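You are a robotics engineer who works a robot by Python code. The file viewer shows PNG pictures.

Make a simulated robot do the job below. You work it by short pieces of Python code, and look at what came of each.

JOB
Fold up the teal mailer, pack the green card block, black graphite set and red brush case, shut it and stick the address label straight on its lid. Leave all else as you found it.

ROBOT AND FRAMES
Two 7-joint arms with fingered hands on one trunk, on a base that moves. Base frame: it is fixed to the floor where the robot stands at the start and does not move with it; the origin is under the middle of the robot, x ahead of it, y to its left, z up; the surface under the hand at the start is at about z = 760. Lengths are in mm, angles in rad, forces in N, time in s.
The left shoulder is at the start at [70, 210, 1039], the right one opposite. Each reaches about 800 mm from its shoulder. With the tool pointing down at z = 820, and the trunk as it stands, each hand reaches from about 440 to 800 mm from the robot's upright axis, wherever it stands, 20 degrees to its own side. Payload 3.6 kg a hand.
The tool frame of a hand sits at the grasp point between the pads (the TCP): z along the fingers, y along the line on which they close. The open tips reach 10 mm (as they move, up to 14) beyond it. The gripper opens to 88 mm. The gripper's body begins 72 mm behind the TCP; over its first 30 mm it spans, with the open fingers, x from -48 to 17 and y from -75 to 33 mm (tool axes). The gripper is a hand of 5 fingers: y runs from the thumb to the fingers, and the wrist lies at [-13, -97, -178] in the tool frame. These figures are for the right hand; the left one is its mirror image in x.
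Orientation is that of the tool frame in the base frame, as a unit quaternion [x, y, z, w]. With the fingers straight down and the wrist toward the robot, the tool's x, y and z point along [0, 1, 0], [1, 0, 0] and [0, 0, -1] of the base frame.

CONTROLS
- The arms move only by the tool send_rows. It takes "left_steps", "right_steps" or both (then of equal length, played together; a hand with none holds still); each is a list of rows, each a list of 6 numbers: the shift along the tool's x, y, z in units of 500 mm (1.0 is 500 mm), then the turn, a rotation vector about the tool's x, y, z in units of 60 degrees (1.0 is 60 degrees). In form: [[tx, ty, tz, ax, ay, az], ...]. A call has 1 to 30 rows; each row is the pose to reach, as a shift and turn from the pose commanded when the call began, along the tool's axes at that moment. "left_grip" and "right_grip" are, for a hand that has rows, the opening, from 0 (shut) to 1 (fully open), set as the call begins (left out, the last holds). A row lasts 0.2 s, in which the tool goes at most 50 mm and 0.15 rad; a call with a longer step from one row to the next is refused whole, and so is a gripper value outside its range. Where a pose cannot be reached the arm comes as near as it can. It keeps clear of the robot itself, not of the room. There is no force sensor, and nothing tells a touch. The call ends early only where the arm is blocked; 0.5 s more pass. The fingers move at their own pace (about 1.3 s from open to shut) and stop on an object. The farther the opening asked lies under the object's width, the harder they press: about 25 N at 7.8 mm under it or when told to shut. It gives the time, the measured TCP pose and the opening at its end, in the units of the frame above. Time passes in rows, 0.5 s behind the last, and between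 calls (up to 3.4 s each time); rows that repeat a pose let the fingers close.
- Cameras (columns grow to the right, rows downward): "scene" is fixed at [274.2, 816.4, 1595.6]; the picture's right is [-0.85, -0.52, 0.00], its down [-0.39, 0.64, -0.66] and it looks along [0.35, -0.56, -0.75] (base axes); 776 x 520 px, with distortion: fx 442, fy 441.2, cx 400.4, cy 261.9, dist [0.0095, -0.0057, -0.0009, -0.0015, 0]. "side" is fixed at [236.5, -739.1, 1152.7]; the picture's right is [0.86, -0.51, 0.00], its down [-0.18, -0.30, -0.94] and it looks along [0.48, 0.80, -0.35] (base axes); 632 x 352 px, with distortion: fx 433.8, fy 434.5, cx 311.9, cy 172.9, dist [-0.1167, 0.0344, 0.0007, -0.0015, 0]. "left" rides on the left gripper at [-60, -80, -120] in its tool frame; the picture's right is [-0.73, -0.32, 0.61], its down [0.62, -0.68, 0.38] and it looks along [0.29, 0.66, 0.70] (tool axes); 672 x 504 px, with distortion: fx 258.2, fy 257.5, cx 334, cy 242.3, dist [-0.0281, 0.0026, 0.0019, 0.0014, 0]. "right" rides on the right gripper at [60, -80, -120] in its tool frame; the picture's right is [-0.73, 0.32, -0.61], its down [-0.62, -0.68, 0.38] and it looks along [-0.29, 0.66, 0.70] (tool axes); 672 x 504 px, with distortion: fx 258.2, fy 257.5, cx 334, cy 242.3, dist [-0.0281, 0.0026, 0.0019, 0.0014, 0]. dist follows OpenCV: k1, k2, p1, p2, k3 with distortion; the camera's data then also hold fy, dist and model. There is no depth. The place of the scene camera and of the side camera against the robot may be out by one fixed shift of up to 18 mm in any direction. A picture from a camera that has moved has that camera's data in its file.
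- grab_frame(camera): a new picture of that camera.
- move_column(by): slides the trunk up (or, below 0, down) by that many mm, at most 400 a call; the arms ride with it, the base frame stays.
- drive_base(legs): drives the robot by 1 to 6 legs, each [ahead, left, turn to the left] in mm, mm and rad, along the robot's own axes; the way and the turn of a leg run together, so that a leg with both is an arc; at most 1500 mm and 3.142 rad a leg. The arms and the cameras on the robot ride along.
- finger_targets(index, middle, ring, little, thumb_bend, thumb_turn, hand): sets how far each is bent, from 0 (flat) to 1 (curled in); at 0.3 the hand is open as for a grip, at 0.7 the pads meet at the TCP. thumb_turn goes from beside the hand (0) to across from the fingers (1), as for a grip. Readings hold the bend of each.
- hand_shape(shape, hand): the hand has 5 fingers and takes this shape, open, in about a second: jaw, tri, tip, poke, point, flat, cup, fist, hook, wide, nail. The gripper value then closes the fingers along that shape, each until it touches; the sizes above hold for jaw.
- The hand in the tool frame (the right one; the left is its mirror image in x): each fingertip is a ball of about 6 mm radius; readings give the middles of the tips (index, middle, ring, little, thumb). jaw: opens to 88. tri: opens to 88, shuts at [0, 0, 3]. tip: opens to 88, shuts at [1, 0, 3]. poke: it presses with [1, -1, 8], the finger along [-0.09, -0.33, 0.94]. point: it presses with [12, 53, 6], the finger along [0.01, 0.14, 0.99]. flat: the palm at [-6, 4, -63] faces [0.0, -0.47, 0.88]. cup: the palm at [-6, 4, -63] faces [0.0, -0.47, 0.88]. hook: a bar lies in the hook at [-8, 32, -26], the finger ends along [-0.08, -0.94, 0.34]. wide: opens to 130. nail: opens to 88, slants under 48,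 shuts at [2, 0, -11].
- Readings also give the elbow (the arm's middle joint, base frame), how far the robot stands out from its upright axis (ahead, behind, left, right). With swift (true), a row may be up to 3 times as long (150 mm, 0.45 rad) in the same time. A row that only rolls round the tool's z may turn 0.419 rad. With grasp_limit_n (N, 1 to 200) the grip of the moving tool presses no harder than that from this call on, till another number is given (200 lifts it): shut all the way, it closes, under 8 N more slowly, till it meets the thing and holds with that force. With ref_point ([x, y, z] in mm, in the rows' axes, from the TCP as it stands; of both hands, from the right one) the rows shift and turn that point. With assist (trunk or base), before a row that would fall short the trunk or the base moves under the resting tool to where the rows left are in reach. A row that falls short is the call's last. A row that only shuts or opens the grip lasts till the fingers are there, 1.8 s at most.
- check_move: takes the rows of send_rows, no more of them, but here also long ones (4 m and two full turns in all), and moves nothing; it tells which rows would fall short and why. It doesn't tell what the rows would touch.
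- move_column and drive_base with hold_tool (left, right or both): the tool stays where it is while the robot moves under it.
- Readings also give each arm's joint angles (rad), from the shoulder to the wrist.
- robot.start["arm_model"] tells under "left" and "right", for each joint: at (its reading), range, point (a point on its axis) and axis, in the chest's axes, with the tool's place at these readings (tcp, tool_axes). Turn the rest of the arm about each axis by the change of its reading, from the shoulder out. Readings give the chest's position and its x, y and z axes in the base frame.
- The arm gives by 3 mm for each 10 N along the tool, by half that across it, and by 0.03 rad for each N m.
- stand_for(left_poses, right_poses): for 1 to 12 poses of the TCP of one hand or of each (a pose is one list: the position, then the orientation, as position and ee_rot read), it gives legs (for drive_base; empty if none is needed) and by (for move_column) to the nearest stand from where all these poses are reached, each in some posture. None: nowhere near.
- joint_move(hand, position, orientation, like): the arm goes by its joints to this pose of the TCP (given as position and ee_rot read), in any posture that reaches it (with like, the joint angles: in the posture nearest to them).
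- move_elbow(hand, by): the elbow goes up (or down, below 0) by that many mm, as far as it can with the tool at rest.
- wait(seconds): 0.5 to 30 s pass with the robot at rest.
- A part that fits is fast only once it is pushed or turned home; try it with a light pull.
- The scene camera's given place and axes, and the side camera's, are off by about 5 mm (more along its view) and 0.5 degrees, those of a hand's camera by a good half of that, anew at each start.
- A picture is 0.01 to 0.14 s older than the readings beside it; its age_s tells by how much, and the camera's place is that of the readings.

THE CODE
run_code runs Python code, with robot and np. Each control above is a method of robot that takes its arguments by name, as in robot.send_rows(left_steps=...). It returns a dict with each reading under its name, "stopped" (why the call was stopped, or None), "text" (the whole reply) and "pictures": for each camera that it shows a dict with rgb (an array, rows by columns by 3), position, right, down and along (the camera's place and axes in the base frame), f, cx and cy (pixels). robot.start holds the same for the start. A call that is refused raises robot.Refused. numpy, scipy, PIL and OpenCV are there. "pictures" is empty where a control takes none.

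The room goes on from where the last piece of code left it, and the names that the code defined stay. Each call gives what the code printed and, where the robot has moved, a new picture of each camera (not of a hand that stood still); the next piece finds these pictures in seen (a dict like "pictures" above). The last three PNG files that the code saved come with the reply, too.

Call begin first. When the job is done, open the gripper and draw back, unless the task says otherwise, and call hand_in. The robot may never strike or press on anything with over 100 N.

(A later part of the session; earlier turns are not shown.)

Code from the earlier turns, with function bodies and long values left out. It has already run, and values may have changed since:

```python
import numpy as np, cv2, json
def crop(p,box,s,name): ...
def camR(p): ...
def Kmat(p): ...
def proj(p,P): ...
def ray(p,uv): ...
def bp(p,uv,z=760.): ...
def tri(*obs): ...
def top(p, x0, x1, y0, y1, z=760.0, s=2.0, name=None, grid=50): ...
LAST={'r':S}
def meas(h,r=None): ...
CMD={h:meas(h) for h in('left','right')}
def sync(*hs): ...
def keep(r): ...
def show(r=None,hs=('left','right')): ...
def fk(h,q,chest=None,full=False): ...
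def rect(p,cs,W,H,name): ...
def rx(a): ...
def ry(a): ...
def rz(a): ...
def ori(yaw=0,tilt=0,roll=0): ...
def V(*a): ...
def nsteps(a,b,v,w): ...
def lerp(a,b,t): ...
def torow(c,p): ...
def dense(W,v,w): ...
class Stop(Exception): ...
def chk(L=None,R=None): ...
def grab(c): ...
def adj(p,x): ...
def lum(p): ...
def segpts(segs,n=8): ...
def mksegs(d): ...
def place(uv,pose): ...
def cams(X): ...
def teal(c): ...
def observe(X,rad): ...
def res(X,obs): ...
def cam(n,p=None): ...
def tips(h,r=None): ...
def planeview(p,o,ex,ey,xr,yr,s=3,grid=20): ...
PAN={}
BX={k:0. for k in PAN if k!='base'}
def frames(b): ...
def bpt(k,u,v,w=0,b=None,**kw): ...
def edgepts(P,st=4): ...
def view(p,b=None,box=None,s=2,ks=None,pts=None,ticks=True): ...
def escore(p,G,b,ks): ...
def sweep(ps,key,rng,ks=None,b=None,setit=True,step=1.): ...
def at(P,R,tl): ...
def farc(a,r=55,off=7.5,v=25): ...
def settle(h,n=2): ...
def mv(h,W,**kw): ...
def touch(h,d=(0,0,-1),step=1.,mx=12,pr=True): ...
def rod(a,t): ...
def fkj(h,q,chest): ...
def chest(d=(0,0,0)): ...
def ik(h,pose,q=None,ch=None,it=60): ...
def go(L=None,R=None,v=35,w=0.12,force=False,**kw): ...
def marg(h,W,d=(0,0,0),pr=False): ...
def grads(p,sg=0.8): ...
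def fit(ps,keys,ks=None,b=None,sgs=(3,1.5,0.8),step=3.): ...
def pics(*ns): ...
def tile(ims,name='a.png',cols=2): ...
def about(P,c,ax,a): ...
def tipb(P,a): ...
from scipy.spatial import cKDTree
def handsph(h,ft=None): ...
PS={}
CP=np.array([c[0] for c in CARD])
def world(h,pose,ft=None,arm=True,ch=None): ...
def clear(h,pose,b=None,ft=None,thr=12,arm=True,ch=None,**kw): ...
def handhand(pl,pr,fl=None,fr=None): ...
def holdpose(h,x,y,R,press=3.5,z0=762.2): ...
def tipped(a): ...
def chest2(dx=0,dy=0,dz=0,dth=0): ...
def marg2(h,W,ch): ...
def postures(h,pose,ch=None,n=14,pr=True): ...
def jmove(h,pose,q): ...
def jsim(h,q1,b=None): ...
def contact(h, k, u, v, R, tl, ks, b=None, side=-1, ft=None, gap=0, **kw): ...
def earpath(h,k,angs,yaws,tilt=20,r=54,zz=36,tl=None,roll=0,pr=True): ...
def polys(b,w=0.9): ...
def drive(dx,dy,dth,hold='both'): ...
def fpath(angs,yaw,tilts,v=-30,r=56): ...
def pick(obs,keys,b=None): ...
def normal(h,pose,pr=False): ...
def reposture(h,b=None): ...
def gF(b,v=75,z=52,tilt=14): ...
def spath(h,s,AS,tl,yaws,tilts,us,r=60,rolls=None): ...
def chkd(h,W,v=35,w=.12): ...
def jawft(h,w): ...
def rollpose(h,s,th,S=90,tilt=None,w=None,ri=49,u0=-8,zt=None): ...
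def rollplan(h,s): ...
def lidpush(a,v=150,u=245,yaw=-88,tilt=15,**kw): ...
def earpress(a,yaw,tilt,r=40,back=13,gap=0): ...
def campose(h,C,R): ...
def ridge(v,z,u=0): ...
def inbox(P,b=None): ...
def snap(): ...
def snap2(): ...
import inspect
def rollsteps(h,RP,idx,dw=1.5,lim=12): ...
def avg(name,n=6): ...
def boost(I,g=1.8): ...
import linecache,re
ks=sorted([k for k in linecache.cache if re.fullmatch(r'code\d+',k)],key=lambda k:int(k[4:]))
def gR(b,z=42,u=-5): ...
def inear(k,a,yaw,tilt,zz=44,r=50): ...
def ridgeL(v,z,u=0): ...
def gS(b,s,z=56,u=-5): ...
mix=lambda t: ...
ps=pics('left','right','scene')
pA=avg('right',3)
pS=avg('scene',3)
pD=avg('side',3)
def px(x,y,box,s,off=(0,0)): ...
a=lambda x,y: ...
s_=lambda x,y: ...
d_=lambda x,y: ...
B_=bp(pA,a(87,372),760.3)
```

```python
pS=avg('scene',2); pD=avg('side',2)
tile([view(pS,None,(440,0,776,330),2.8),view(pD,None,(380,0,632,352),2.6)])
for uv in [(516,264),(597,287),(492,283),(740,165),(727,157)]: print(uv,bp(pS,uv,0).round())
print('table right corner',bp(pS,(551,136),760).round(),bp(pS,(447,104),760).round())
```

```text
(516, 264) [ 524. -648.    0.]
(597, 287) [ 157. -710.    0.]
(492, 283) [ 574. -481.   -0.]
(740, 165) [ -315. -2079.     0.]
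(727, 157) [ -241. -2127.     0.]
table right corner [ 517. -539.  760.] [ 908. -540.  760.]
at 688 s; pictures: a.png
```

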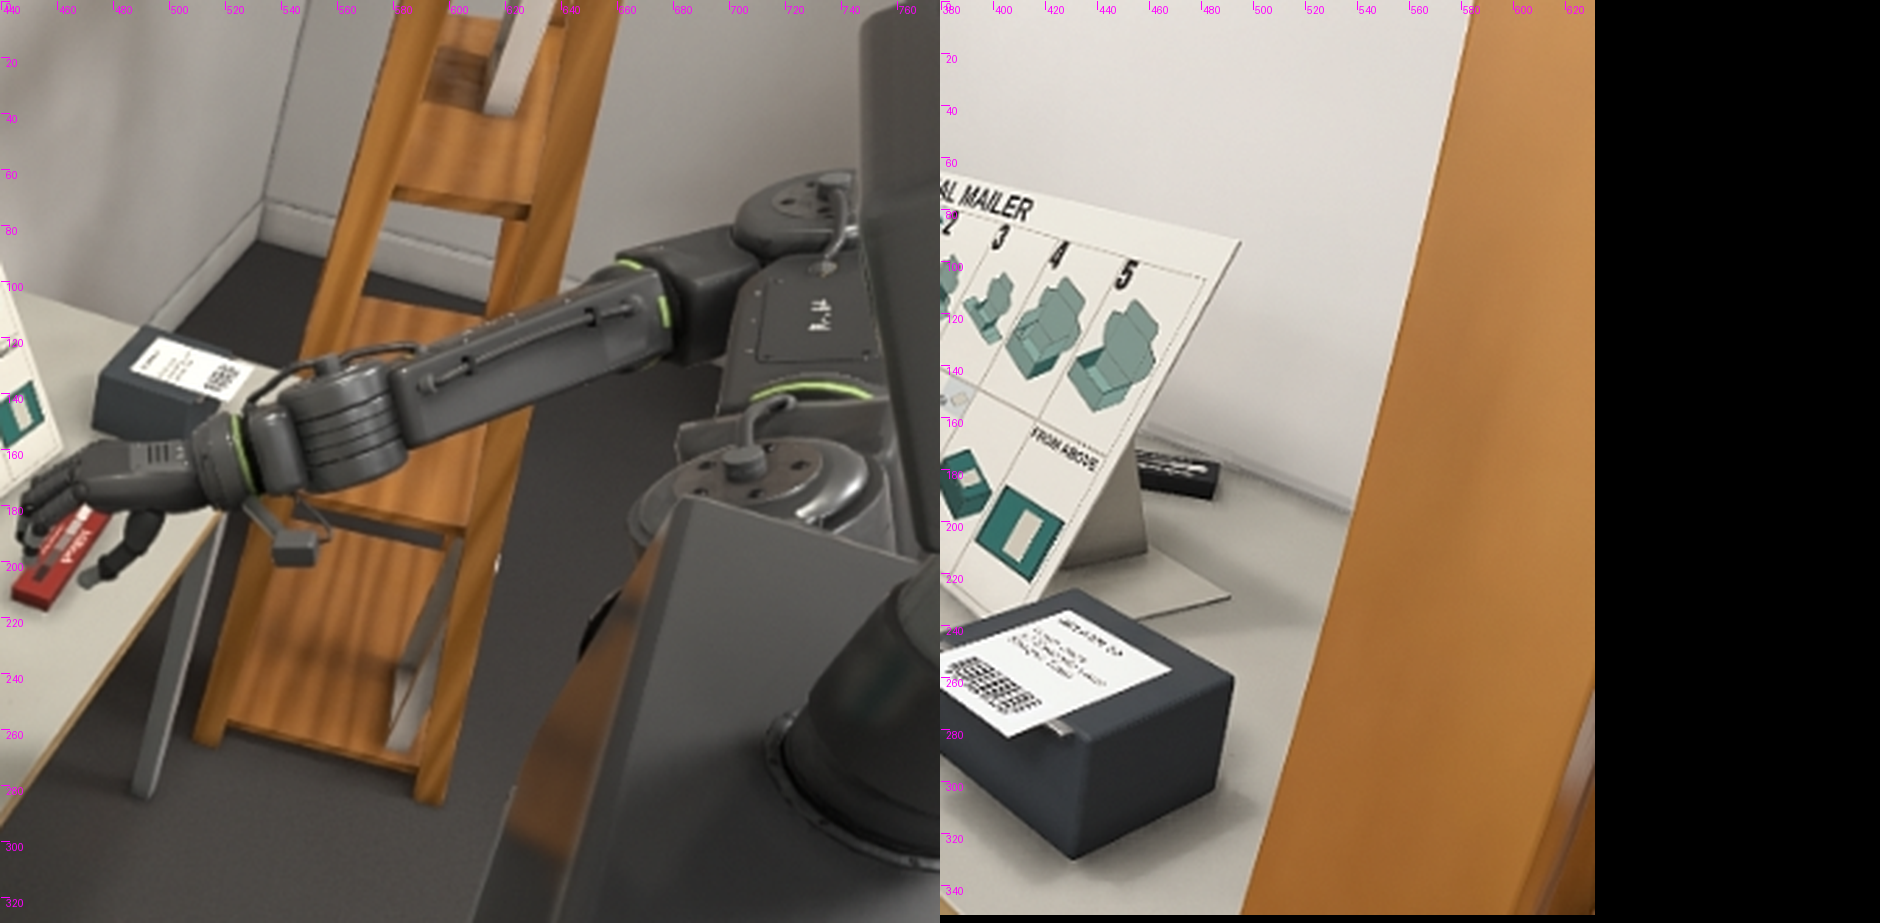

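```python
print('strut foot',bp(pD,(459,212),763).round(),'plate corner',bp(pD,(491,229),762).round(), CP.round())
def quad(P,n=40,m=30): P=np.array(P,float); return np.array([(P[0]*(1-a)+P[1]*a)*(1-c)+(P[3]*(1-a)+P[2]*a)*c for a in np.linspace(0,1,n) for c in np.linspace(0,1,m)])
def chestat(x,y,th,z): return (V(x,y,z),rz(th).as_matrix())
OBS={'card':cKDTree(quad(CP,70,50))}
def armpts(h,q,ch,ft=None):
    P,T,J,ps=fkj(h,q,ch); n,c,r=handsph(h,ft); W=P+c@T.T; t=np.linspace(0,1,9)[:,None]
    W=np.vstack([W,ps[5]+(ps[3]-ps[5])*t,ps[3]+(ps[1]-ps[3])*t]); r=np.r_[r,np.linspace(44,58,9),np.linspace(64,70,9)]
    return np.array(n+['fore']*9+['upper']*9),W,r
def aclear(h,q,ch,ft=None,thr=40,box=True,b=None):
    n,W,r=armpts(h,q,ch,ft); out={}
    def add(k,d):
        i=d.argmin()
        if d[i]<thr: out[k]=(str(n[i]),round(float(d[i])))
    for k,t in OBS.items(): add(k,t.query(W)[0]-r-2)
    if box:
        T=frames(b or BX); add('box',np.min([PS[k].query((W-T[k][1])@T[k][0])[0] for k in PAN],0)-r-1)
    add('wall',1148-W[:,0]-r)
    return out
def swivels(h,pose,ch,n=24):
    S=[o for o in postures(h,pose,ch,n=n,pr=False) if o[0]>0.08]; return S
GB=dict(c=V(1045,199,766),yaw=3.5)
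G=(V(1045,199,769),ori(3.5,0))
for x,y,th,z in [(300,30,0,1150),(330,30,0,1150),(330,0,0,1100),(330,60,0,1200),(350,40,0,1250)]:
    ch=chestat(x,y,th,z)
    for m,q,ps in swivels('left',G,ch,12)[:3]: print((x,y,th,z),round(m,2),q.round(2),ps[3].round(),aclear('left',q,ch,thr=80))
```

```text
strut foot [ 901. -207.  763.] plate corner [ 898. -291.  762.] [[ 924.  132. 1025.]
 [ 854. -286. 1024.]
 [ 710. -261.  766.]
 [ 776.  156.  762.]]
(330, 30, 0, 1150) 0.58 [ 1.26  0.24 -1.74  0.62 -2.01  0.65 -2.39] [ 687.  284. 1054.] {'card': ('fore', 35), 'box': ('fore', 44), 'wall': ('middle', 58)}
(330, 30, 0, 1150) 0.58 [ 1.28  0.23 -1.78  0.61  1.16 -0.64  0.76] [ 688.  284. 1057.] {'card': ('fore', 35), 'box': ('fore', 46), 'wall': ('middle', 58)}
(330, 0, 0, 1100) 0.71 [ 1.39  0.38 -1.81  0.83  1.19 -0.71  0.79] [ 686.  299. 1041.] {'card': ('fore', 36), 'box': ('fore', 29), 'wall': ('middle', 58)}
(330, 0, 0, 1100) 0.64 [ 1.37  0.39 -1.76  0.83 -1.98  0.72 -2.36] [ 685.  300. 1037.] {'card': ('fore', 37), 'box': ('fore', 27), 'wall': ('middle', 58)}
at 688 s; pictures: none, as the robot has not moved
```

```python
strut=[(901,-207,763),(950,55,763),(915,60,985),(868,-200,985)]
OBS['strut']=cKDTree(quad(strut,40,30))
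pl=[(776,156,762),(964,124,762),(898,-291,762),(710,-261,762)]
c0=np.array(LAST['r']['chest position'])
pts=[c0+V(x,y,z) for x in (0,70,140) for y in (-90,) for z in (0,-200,-400,-600,-800)]
tile([view(pD,None,(0,0,260,352),2.8,pts=pts),view(pS,None,(560,100,776,520),2.3,pts=[c0+V(x,y,z) for x in (70,140) for y in (-90,90) for z in (0,-200)])])
for x,y,th,z in [(360,0,0,1150),(360,30,0,1200),(370,-10,0,1200),(370,30,0,1250),(380,0,0,1250)]:
    ch=chestat(x,y,th,z)
    for m,q,ps in [o for o in swivels('left',G,ch,12) if abs(o[1][4])<1.7][:3]: print((x,y,th,z),round(m,2),q.round(2),ps[3].round(),aclear('left',q,ch,thr=80))
```

```text
(360, 0, 0, 1150) 0.75 [ 1.3   0.44 -1.82  0.95  1.   -0.67  0.97] [ 705.  316. 1068.] {'card': ('fore', 39), 'strut': ('cam', 57), 'box': ('upper', 34), 'wall': ('middle', 58)}
(360, 30, 0, 1200) 0.69 [ 1.19  0.29 -1.79  0.73  0.97 -0.6   0.96] [ 706.  300. 1083.] {'card': ('fore', 37), 'strut': ('cam', 57), 'box': ('upper', 52), 'wall': ('middle', 58)}
(370, -10, 0, 1200) 0.76 [ 1.2   0.41 -1.8   0.84  0.96 -0.57  0.97] [ 708.  296. 1088.] {'card': ('fore', 36), 'strut': ('cam', 57), 'box': ('upper', 57), 'wall': ('middle', 58)}
(370, 30, 0, 1250) 0.45 [ 1.    0.17 -1.45  0.48  0.8  -0.54  0.76] [ 699.  265. 1089.] {'card': ('fore', 32), 'strut': ('cam', 57), 'box': ('fore', 74), 'wall': ('middle', 58)}
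(370, 30, 0, 1250) 0.45 [ 1.08  0.17 -1.76  0.48  1.01 -0.48  0.85] [ 705.  265. 1100.] {'card': ('fore', 33), 'strut': ('cam', 57), 'wall': ('middle', 58)}
(380, 0, 0, 1250) 0.62 [ 0.99  0.31 -1.48  0.65  0.77 -0.55  0.82] [ 702.  276. 1089.] {'card': ('fore', 34), 'strut': ('cam', 57), 'box': ('fore', 69), 'wall': ('middle', 58)}
(380, 0, 0, 1250) 0.62 [ 1.09  0.3  -1.78  0.65  0.93 -0.48  0.95] [ 712.  275. 1106.] {'card': ('fore', 34), 'strut': ('cam', 57), 'wall': ('middle', 58)}
at 688 s; pictures: a.png
```

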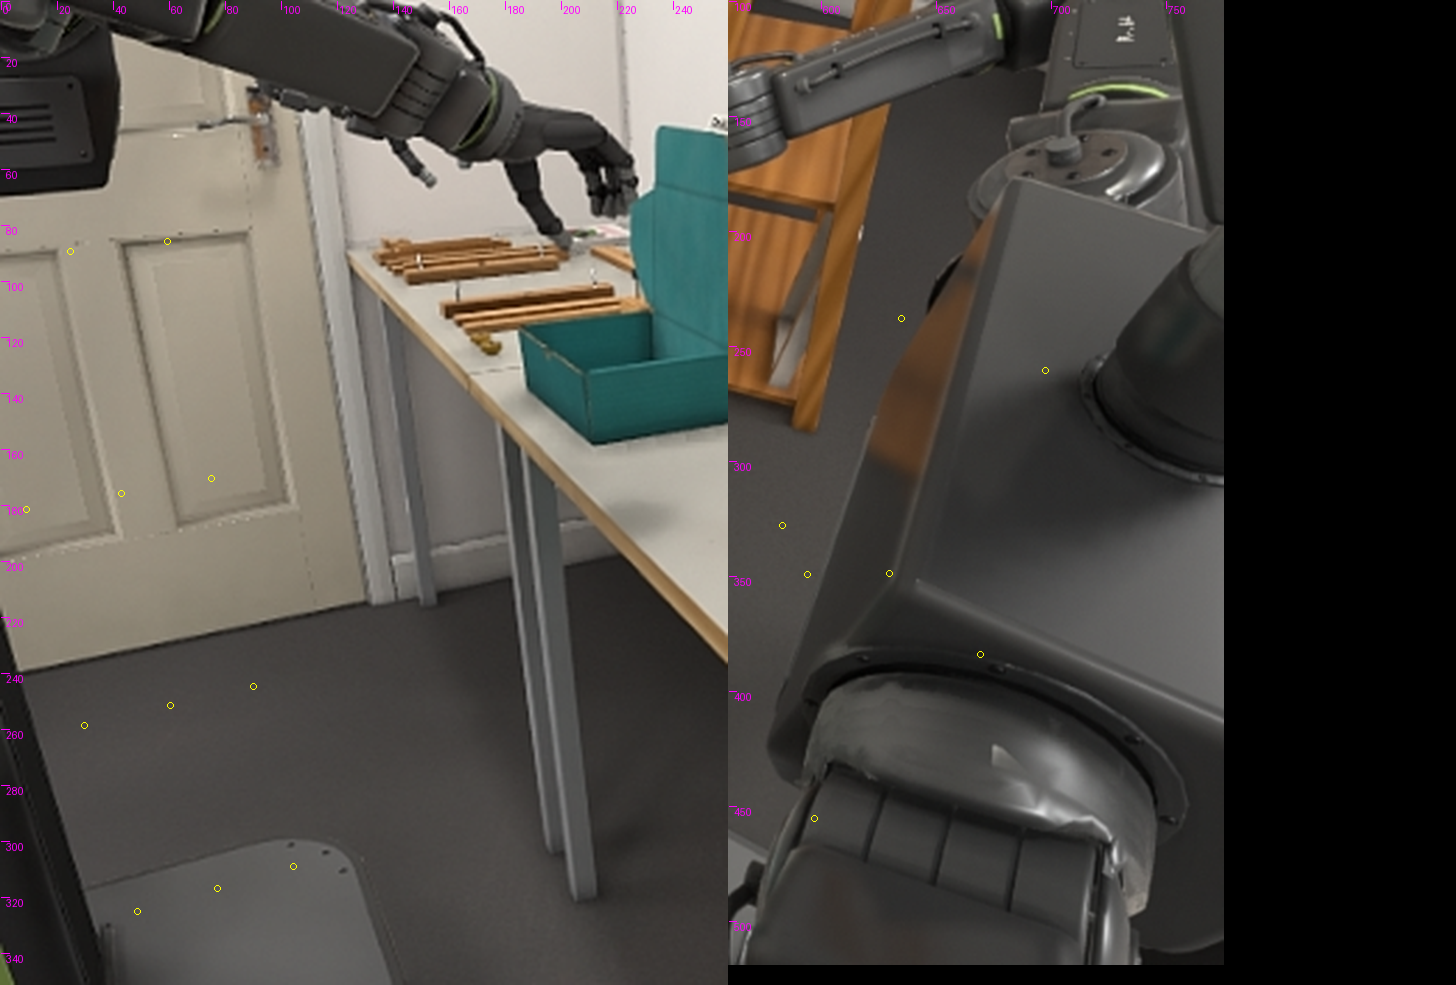

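```python
def rel(x,y,z,yaw,tilt,roll=0):
    c,C=chest(); th=np.degrees(LAST['r']['robot x, y, heading'][2]); return (c+rz(th).apply([x,y,z]),ori(th+yaw,tilt,roll))
def col(by):
    r=keep(robot.move_column(by=float(by))); sync(); print('chest',r['chest position'],r['stopped'])
col(50)
PR=rel(520,-170,-60,20,65); PL=rel(540,210,-130,-10,30)
for h,P in (('right',PR),('left',PL)):
    for m,q,ps_ in postures(h,P,n=20,pr=False)[:4]: print(h,round(m,2),q.round(2),(ps_[3]-chest()[0]).round(),jsim(h,q))
```

```text
chest [85.2, 441.7, 1257.9] None
right 0.14 [ 1.45  1.28 -1.73  2.37  2.47  0.85 -1.15] [ 189. -493.  -18.] ({}, array([ 496.,  188., 1061.]), array([ 607.,  324., 1209.]))
right 0.14 [ 1.08  1.27 -1.33  2.37  2.52  0.78 -1.27] [ 180. -493.  -48.] ({}, array([ 498.,  188., 1061.]), array([ 607.,  323., 1210.]))
right 0.14 [ 1.11  1.27 -1.36  2.37 -0.63 -0.79  1.88] [ 181. -493.  -46.] ({}, array([ 516.,  188., 1061.]), array([ 607.,  278., 1198.]))
right 0.14 [ 0.15  0.45 -0.05  2.37  0.4  -0.62  0.2 ] [ 142. -341. -269.] ({}, array([ 516.,  188., 1061.]), array([ 607.,  367., 1208.]))
left 0.26 [ 1.66  1.21 -1.77  2.26  0.39 -0.89  1.37] [195. 490.   7.] ({}, array([ 517.,  658., 1060.]), array([ 623.,  775., 1128.]))
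left 0.26 [ 1.38  1.22 -1.45  2.26  0.42 -0.93  1.25] [193. 491. -21.] ({}, array([ 517.,  658., 1060.]), array([ 623.,  774., 1128.]))
left 0.26 [ 0.82  1.11 -0.81  2.26  0.47 -1.04  0.98] [189. 478. -90.] ({}, array([ 517.,  658., 1060.]), array([ 623.,  768., 1128.]))
left 0.17 [ 1.03  1.17 -1.06  2.26 -2.69  0.99 -2.05] [190. 486. -60.] ({}, array([ 517.,  631., 1060.]), array([ 623.,  689., 1128.]))
at 689 s; pictures: scene, right, left, side
```

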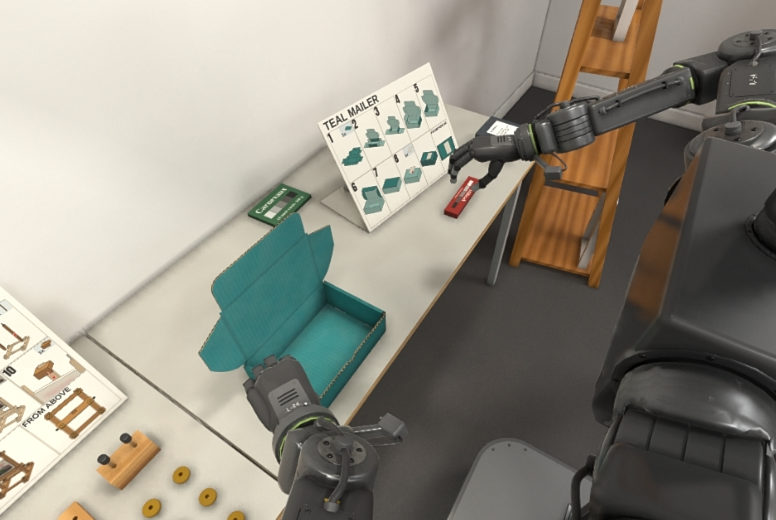

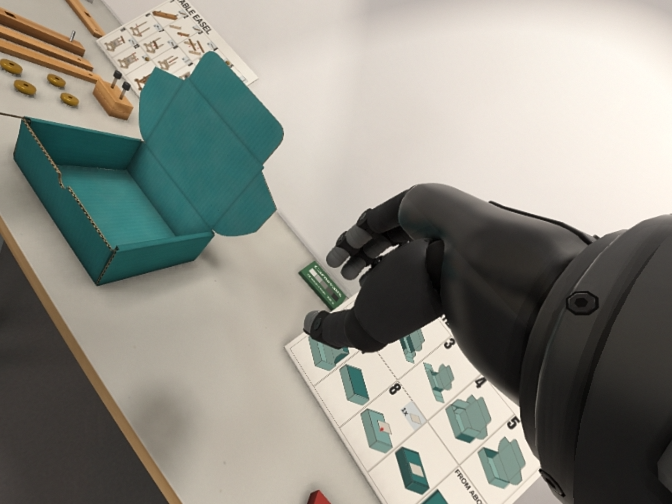

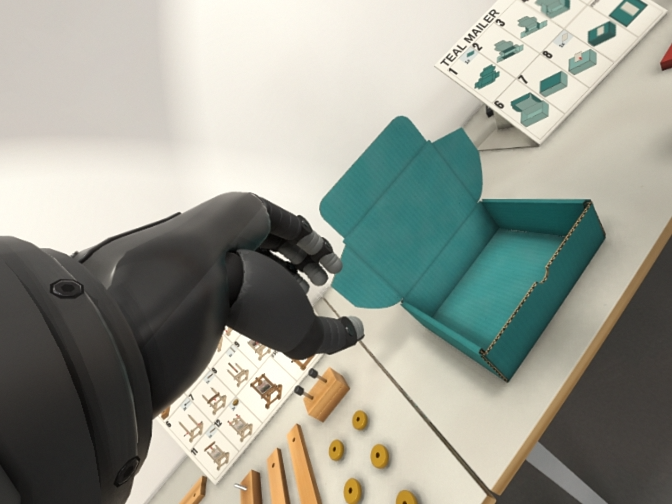

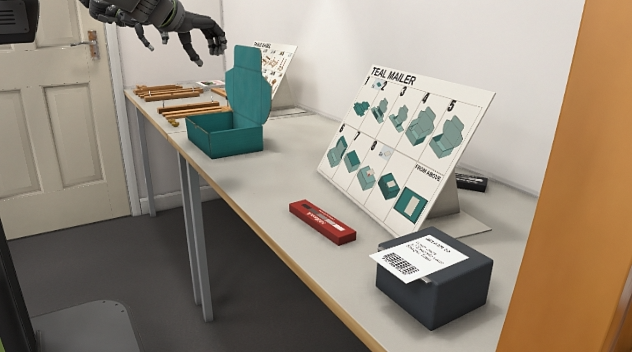

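```python
jmove('right',PR,[1.11,1.27,-1.36,2.37,-0.63,-0.79,1.88]); jmove('left',PL,[1.38,1.22,-1.45,2.26,0.42,-0.93,1.25])
def driveto(x,y,th=0,hold=None):
    b=LAST['r']['robot x, y, heading']; drive(x-b[0],y-b[1],th-np.degrees(b[2]),hold=hold)
    print(re.search(r'stands out.*',LAST['r']['text']).group(0))
driveto(100,10)
ps=pics('left','right')
```

```text
right [ 608.8  277.6 1199.1] err [ 1.6 -0.4  1.2] [-0.1  0.1 -0.2] w 31.9 q [ 1.09  1.28 -1.34  2.38 -0.62 -0.78  1.88] elb [ 267.  -52. 1214.]
t 690.6 stopped None base [85.0, 442.2, 0.012] chest [86.6, 442.0, 1259.9]
left [ 624.   659.5 1127.1] err [ 1.4  1.3 -0.8] [-0.   0.2  0.3] w 29.0 q [ 1.36  1.23 -1.4   2.28  0.45 -0.95  1.23] elb [ 279.  935. 1229.]
t 694.3 stopped None base [85.0, 442.2, 0.012] chest [86.9, 441.9, 1251.3]
drive [96.4, 18.9, -0.005] None {'left': array([  16., -430.,   -0.]), 'right': array([  10., -429.,    0.])}
stands out: [577.0, 267.0, 557.0, 560.0]
at 697 s; pictures: scene, right, left, side
```

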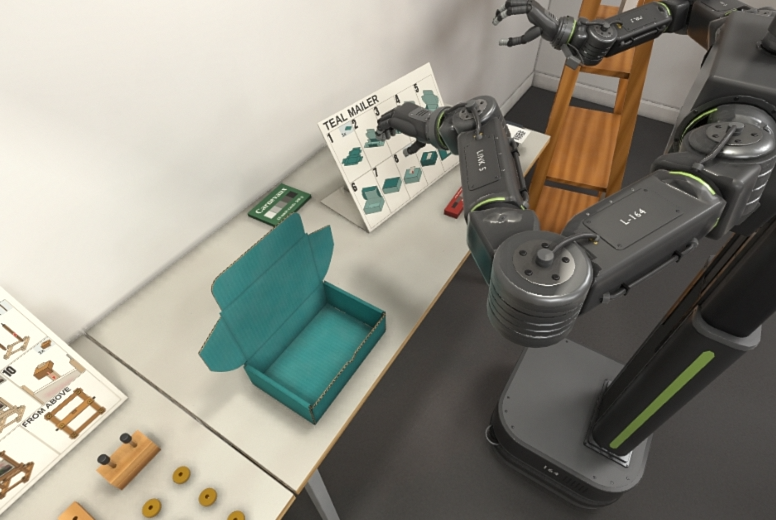

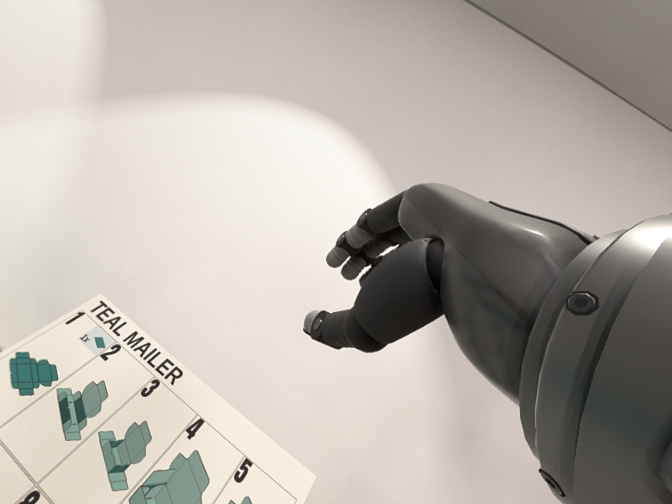

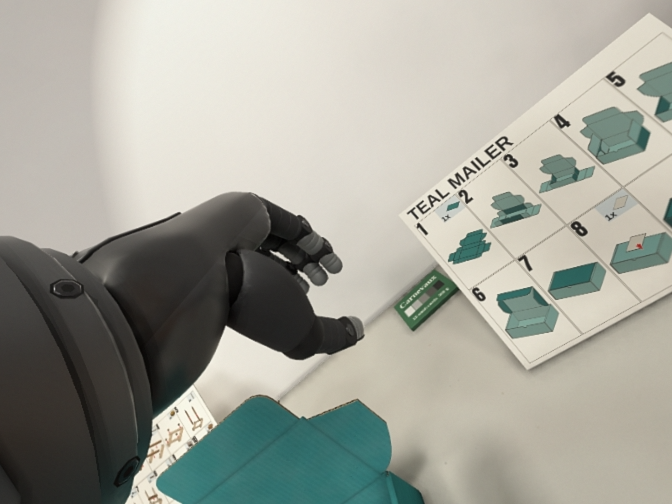

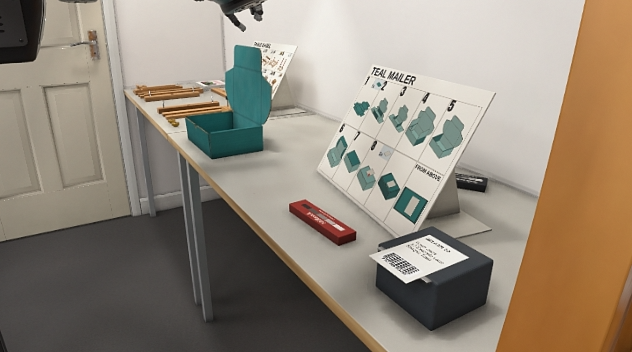

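```python
print(proj(ps[0],CP).round(1))
driveto(400,5)
ps=pics('left','right')
tile([view(ps[0],None,None,1.4,pts=list(CP)+[V(1093,276,771),V(1101,127,771),V(998,123,771),V(989,269,771)]),view(ps[1],None,None,1.4)])
```

```text
[[   398.4    214.4]
 [   651.3     10.8]
 [-10000.  -10000. ]
 [   527.1    368.6]]
drive [411.6, 8.1, 0.007] None {'left': array([306.,  -8.,   2.]), 'right': array([310., -10.,   1.])}
stands out: [574.0, 267.0, 556.0, 562.0]
at 700 s; pictures: scene, right, left, side, a.png
```

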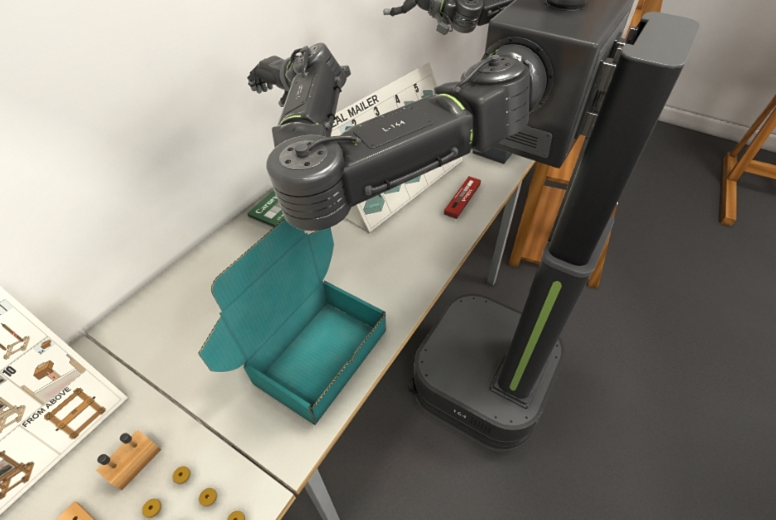

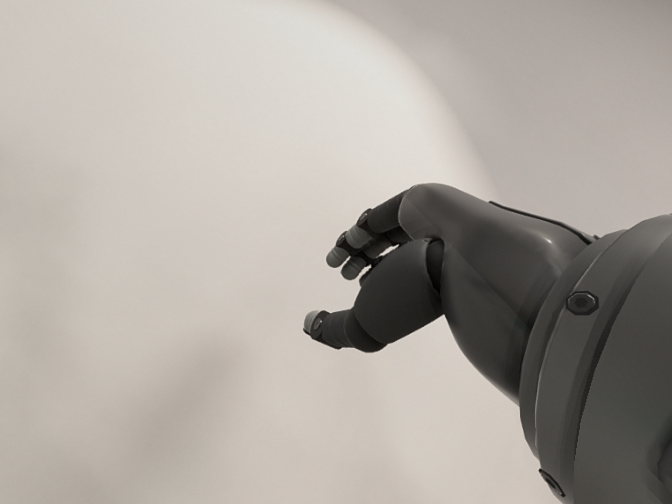

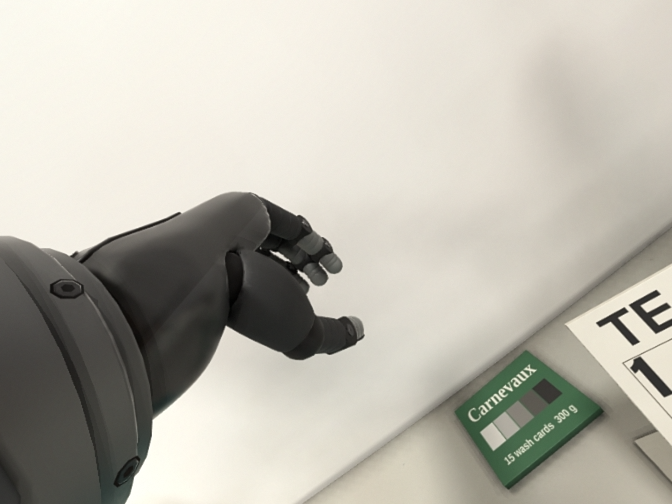

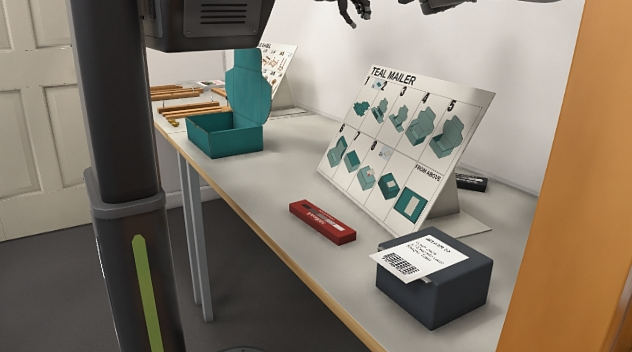

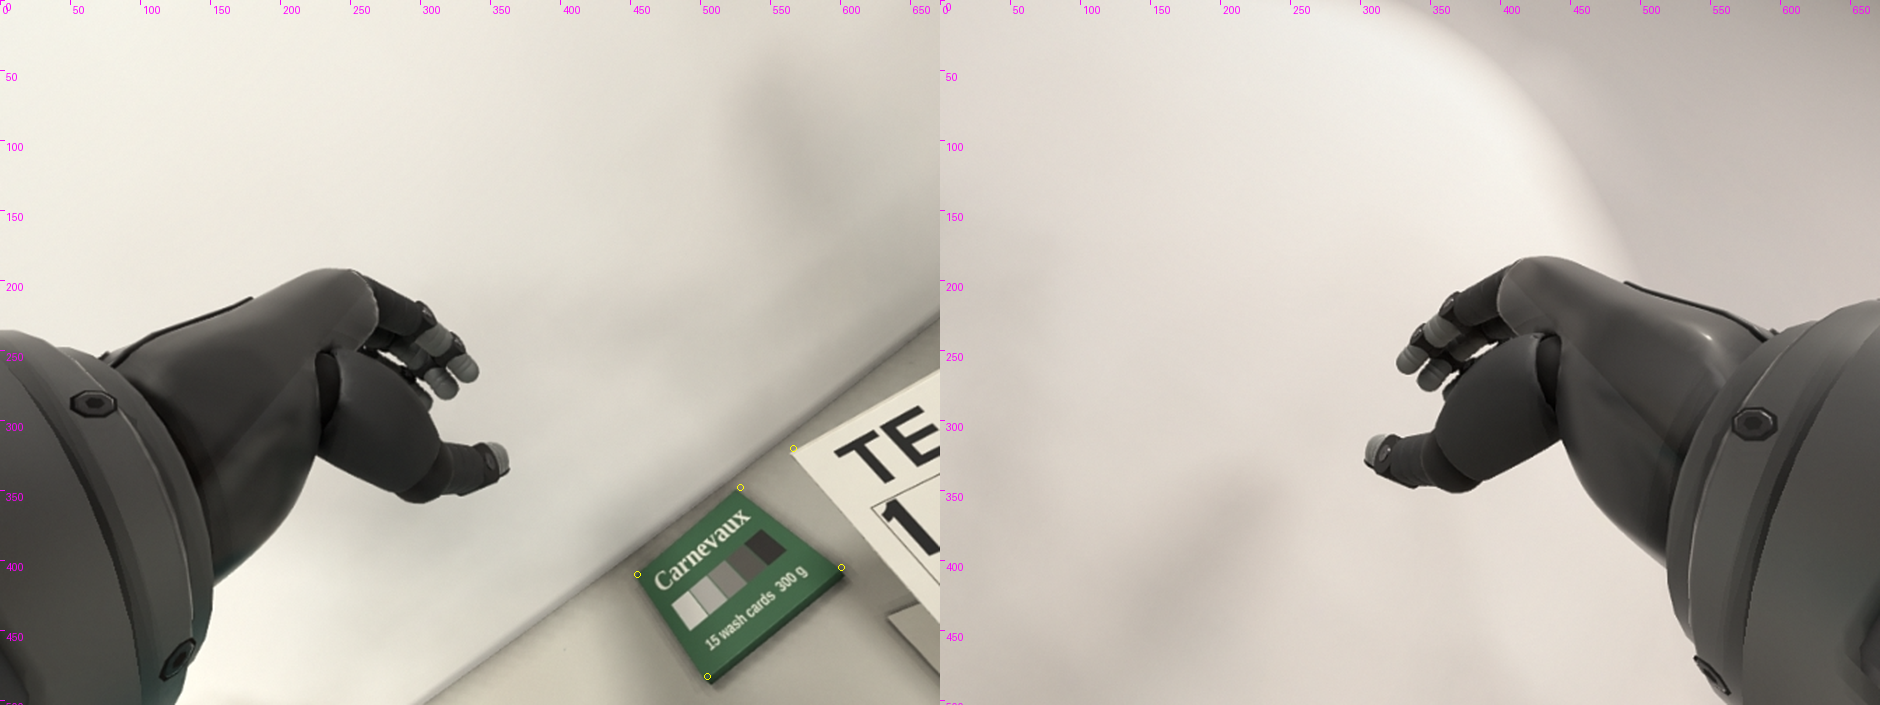

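```python
def simpath(h,W,ch=None,ft=None,thr=40,q=None,step=2,pr=True,b=None):
    ch=ch or chest(); q=q if q is not None else LAST['r'][h+'_joint angles']; worst={}; ms=[]
    D=dense({h:W},35,.12)[h]; D=D[::step]+[D[-1]]
    for p in D:
        m,q,ps=ik(h,p,q,ch,it=30); ms.append(m)
        for k,(n,d) in aclear(h,q,ch,ft,thr,b=b).items():
            if d<worst.get(k,('',999))[1]: worst[k]=(n,d,p[0].round().tolist())
    if pr: print('min margin',round(min(ms),2),worst,'end q',q.round(2),'elb',ps[3].round())
    return worst,q
P=(V(1020,-130,1110),ori(10,-8))
simpath('right',[P],thr=80); print(chkd('right',[P]))
```

```text
min margin 0.15 {'wall': ('ring', 75, [1020.0, -130.0, 1110.0])} end q [ 1.96  0.57 -2.02  1.48  1.57 -0.99  0.77] elb [ 734. -345. 1344.]
every row is in reach
at 700 s; pictures: scene, side
```

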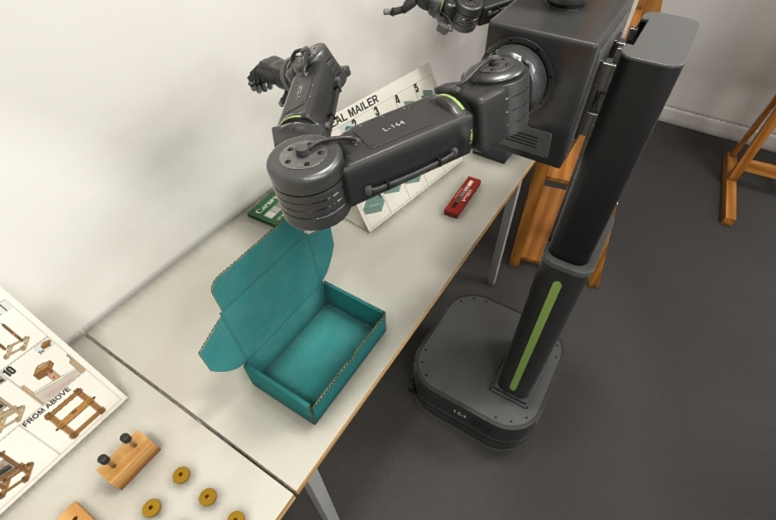

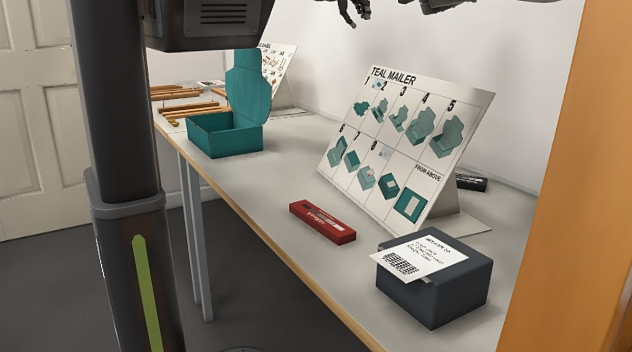

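```python
go(R=P,v=30,quiet=False); settle('right',2)
pB=avg('right',3)
top(pB,840,1160,-330,300,778,2.6,'a.png')
```

```text
right [1020.6 -130.4 1109.2] err [ 0.6 -0.4 -0.8] [ 0.2  0.3 -0.1] w 31.9 q [ 1.7   0.64 -1.6   1.5   1.34 -1.24  0.75] elb [ 742. -360. 1282.]
t 702.3 stopped None base [411.5, 8.2, 0.007] chest [411.1, 6.8, 1252.4]
at 703 s; pictures: scene, right, side, a.png
```

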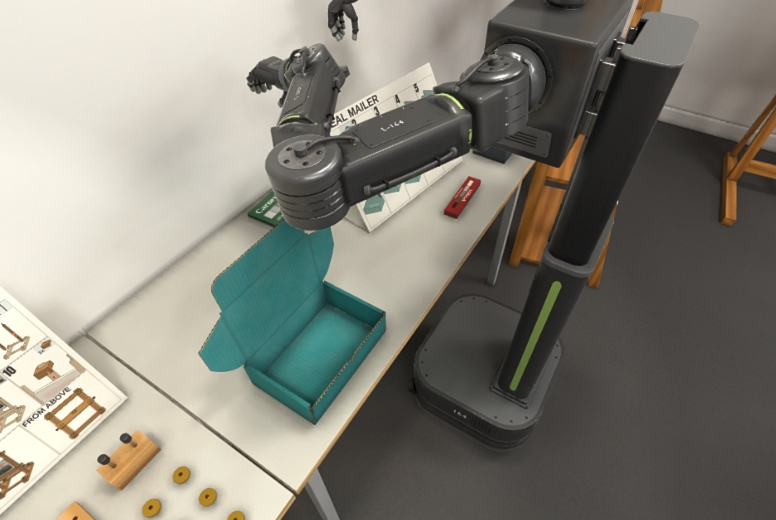

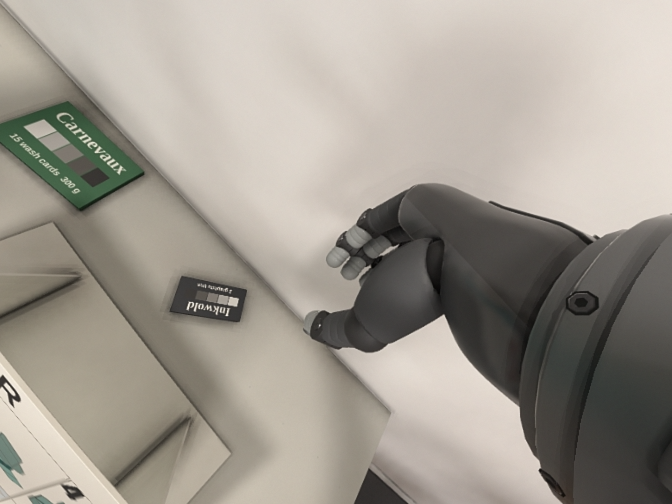

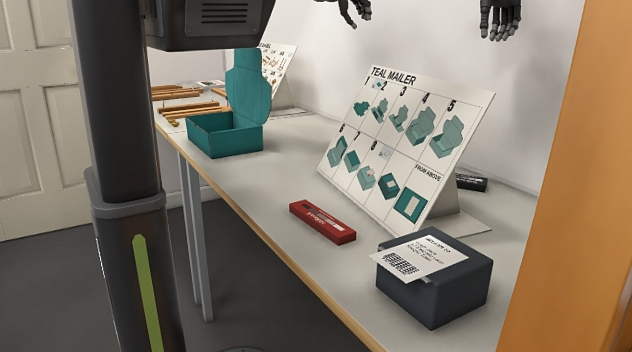

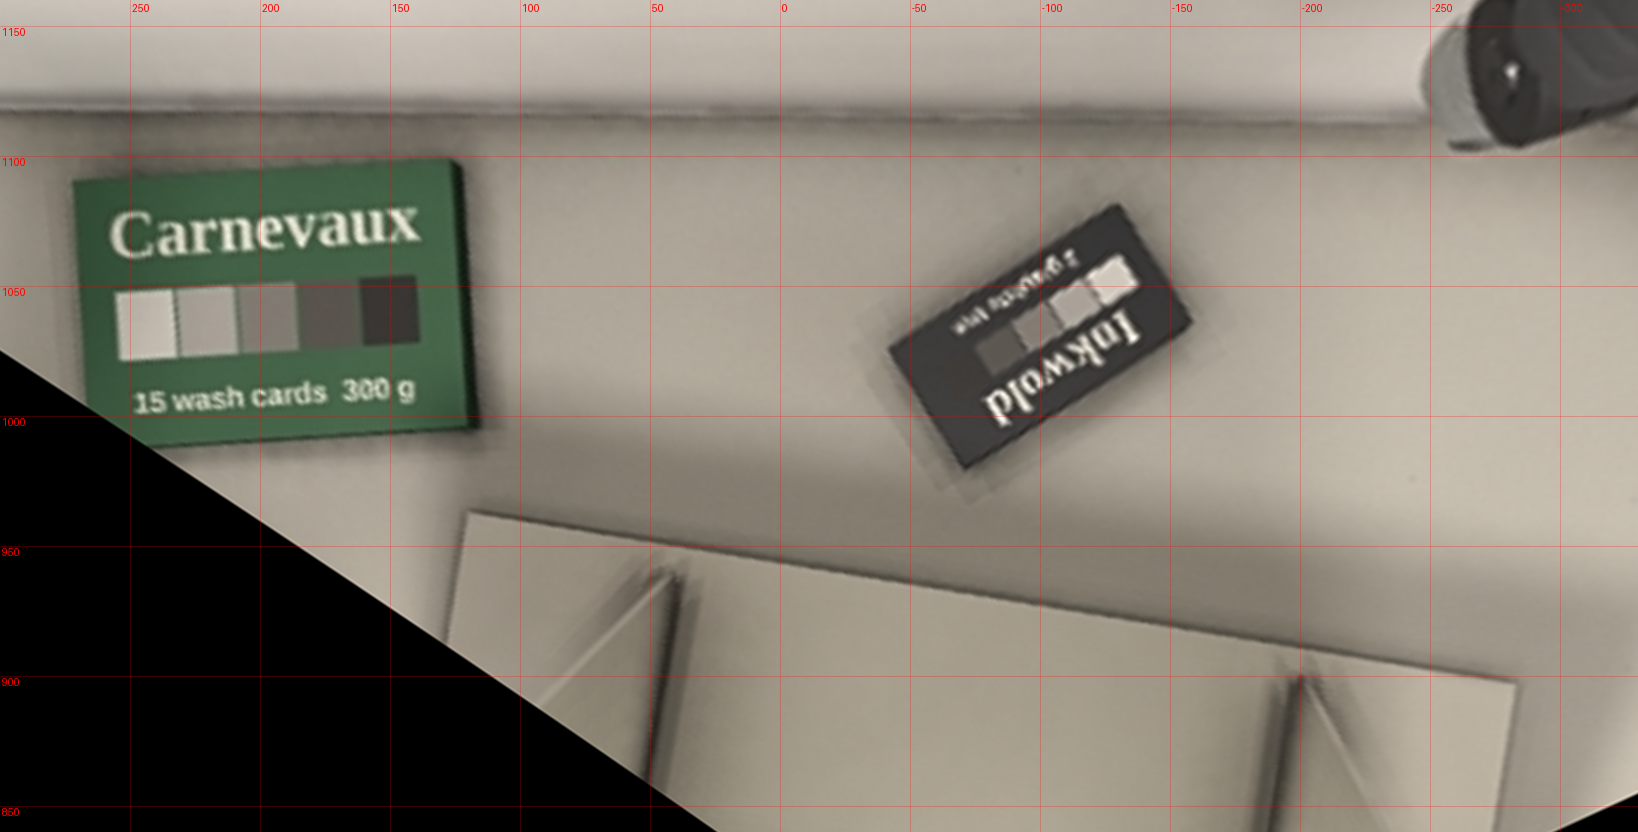

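```python
print('skirting',bp(pB,(372,469),0).round(),bp(pB,(407,503),0).round(),'table back',bp(pB,(390,413),760).round(),bp(pB,(120,148),760).round())
view(pB,None,(330,380,450,504),7).save('a.png')
del OBS['strut']
OBS['struts']=cKDTree(np.vstack([quad([(941,43,763),(765,72,763),(885,52,980),(886,52,980)],25,25),quad([(901,-203,763),(725,-174,763),(845,-194,980),(846,-194,980)],25,25)]))
go(R=rel(520,-170,-60,20,65))
keep(robot.hand_shape(shape='wide',hand='left'))
for g in (1,.92,.8):
    go(L=[CMD['left']]*4,lg=g,lim=20); print(g,LAST['r']['left_grip_width'],LAST['r']['left_fingertips'])
```

```text
skirting [ 1105. -1315.     0.] [ 1094. -1629.     0.] table back [1114. -548.  760.] [1104.  185.  760.]
1 130.0 [[-4.6, 70.1, -12.1], [9.8, 70.7, -10.8], [22.6, 71.2, -14.0], [38.4, 64.5, -29.9], [0.9, -71.4, -12.7]]
0.92 122.7 [[-5.2, 64.0, -7.3], [9.0, 64.7, -6.6], [22.3, 65.5, -10.1], [36.8, 59.5, -26.1], [-0.4, -65.4, -9.4]]
0.8 105.5 [[-5.1, 56.4, -1.7], [8.8, 57.5, -1.0], [23.2, 57.8, -5.0], [37.0, 55.1, -20.9], [0.1, -58.1, -2.7]]
at 711 s; pictures: scene, right, left, side, a.png
```

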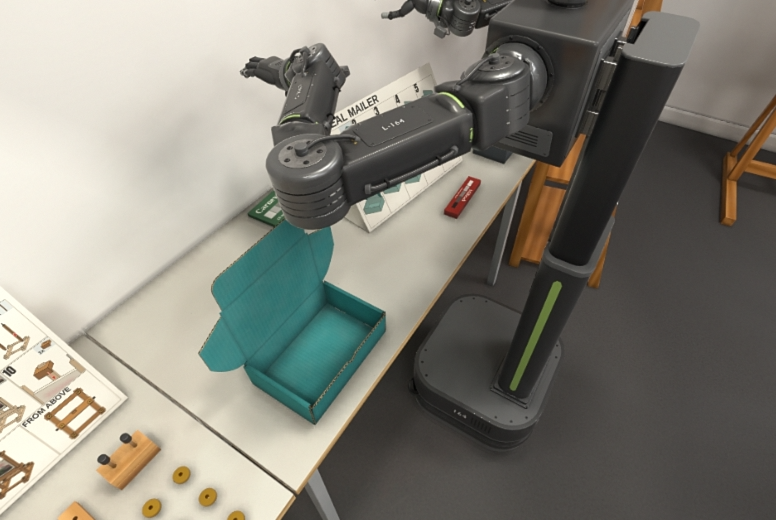

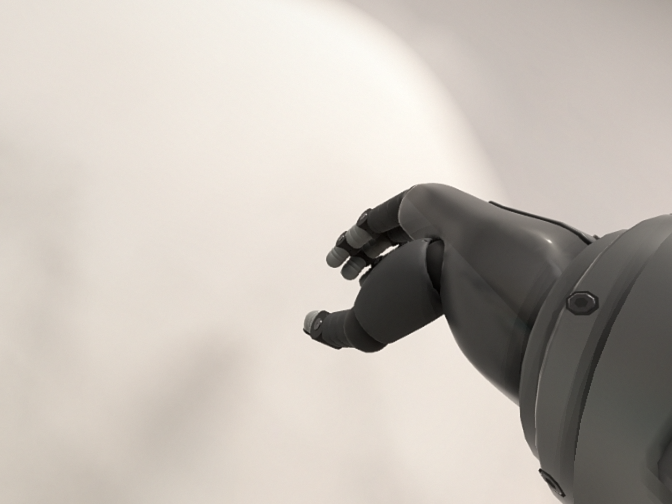

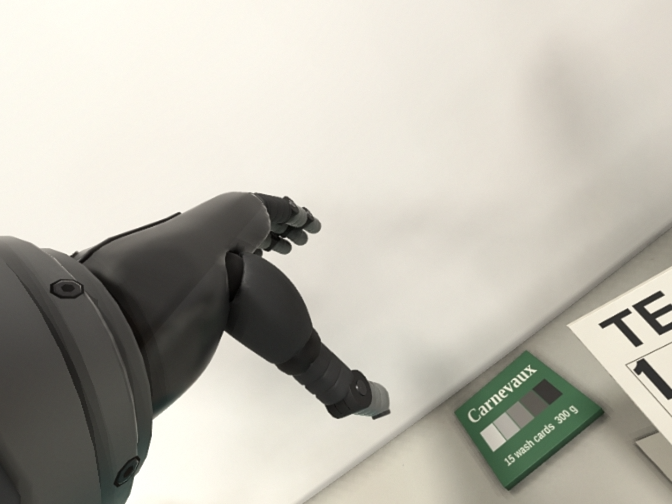

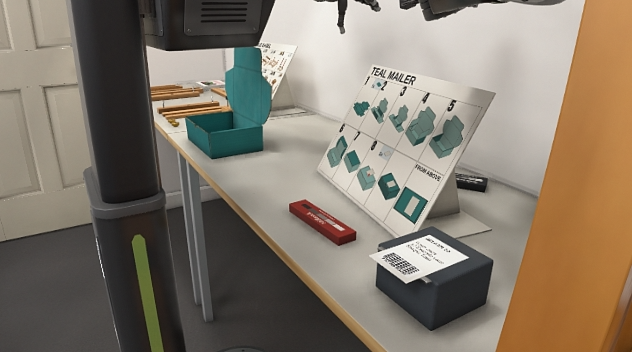

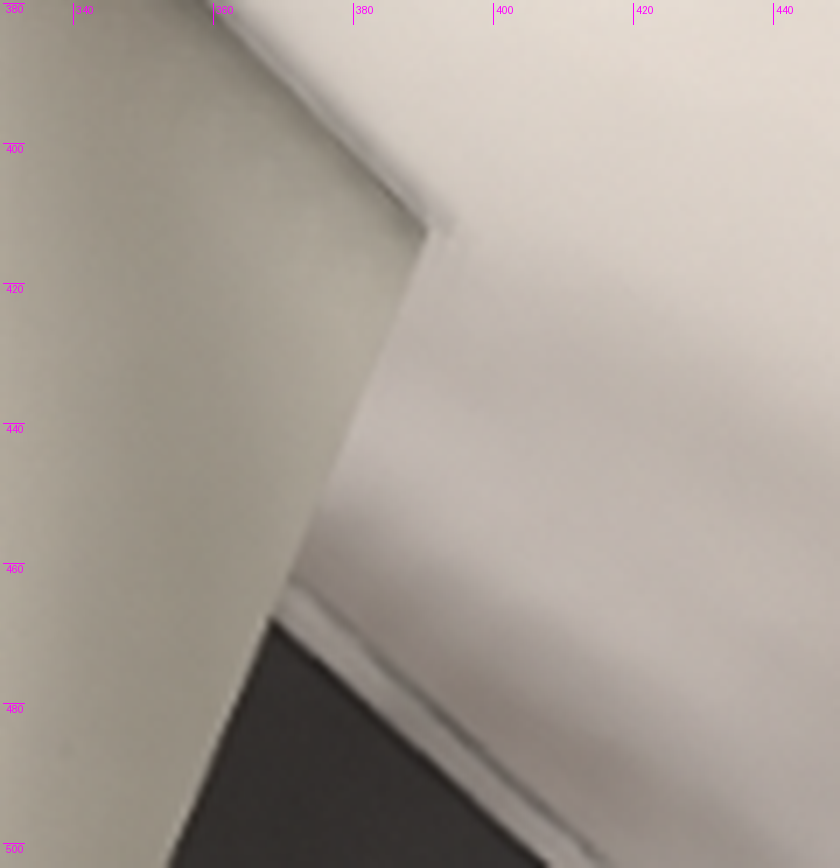

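```python
src=inspect.getsource(aclear).replace('1148','1126'); exec(src)
go(L=[CMD['left']]*3,lg=118/130)
RG=ori(3.5,-0.5); G=(V(1044.3,200,764.6),RG)
W=[(V(990,225,1040),ori(0,12)),(V(1025,215,900),ori(3,3)),(V(1043,201,810),RG)]
simpath('left',W+[G],thr=60,step=1); print(chkd('left',W+[G]))
```

```text
min margin 0.34 {'wall': ('middle', 11, [1044.0, 200.0, 765.0]), 'card': ('cam', -3, [1025.0, 215.0, 900.0]), 'box': ('upper', 39, [1044.0, 200.0, 787.0])} end q [ 1.02  0.4  -1.64  0.87  0.67 -0.59  1.09] elb [ 724.  311. 1099.]
every row is in reach
at 713 s; pictures: scene, left, side
```

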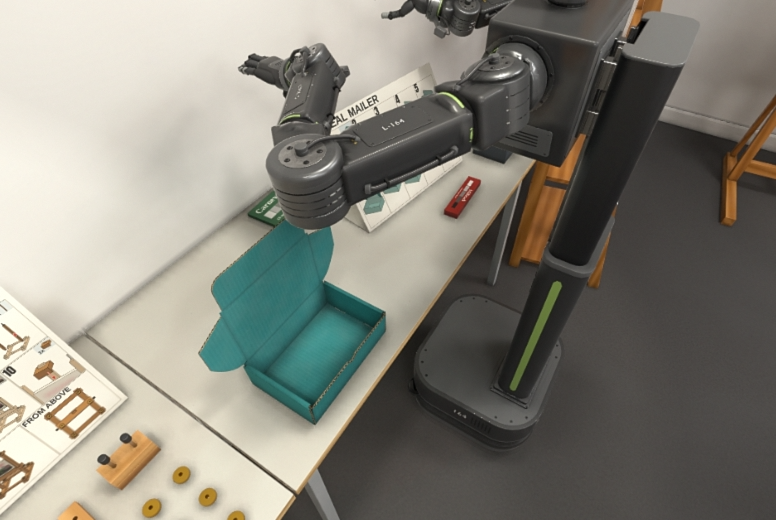

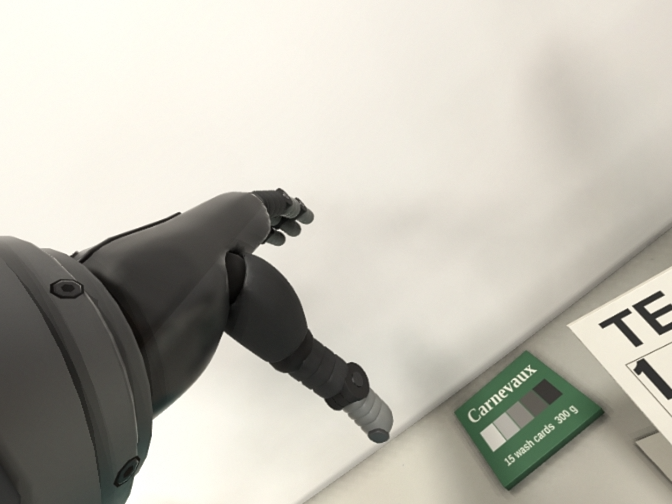

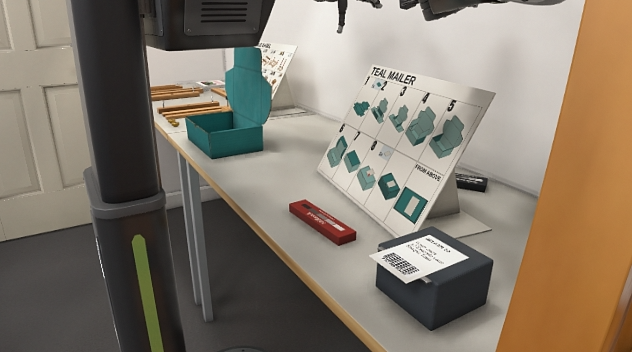

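```python
def now(h,thr=60): return aclear(h,LAST['r'][h+'_joint angles'],chest(),None,thr), np.round(LAST['r'][h+'_elbow']).tolist()
W=[(V(990,255,1040),ori(0,10)),(V(1030,258,930),ori(3,3)),(V(1038,245,850),ori(3,1)),(V(1042,205,805),RG)]
simpath('left',W+[G],thr=60,step=1)
for p in W[:3]:
    go(L=p,v=25); c=now('left'); print(c)
    if any(v[1]<25 for k,v in c[0].items() if k!='wall'): break
```

```text
min margin 0.32 {'wall': ('middle', 11, [1044.0, 200.0, 765.0]), 'card': ('cam', 35, [1033.0, 254.0, 903.0]), 'box': ('fore', 35, [1040.0, 225.0, 828.0])} end q [ 1.01  0.4  -1.62  0.87  0.66 -0.6   1.07] elb [ 722.  312. 1097.]
({}, [652.0, 468.0, 1216.0])
({'card': ('cam', 42), 'box': ('fore', 48), 'wall': ('middle', 26)}, [688.0, 427.0, 1175.0])
({'card': ('cam', 43), 'box': ('fore', 21), 'wall': ('middle', 18)}, [704.0, 389.0, 1138.0])
at 717 s; pictures: scene, left, side
```

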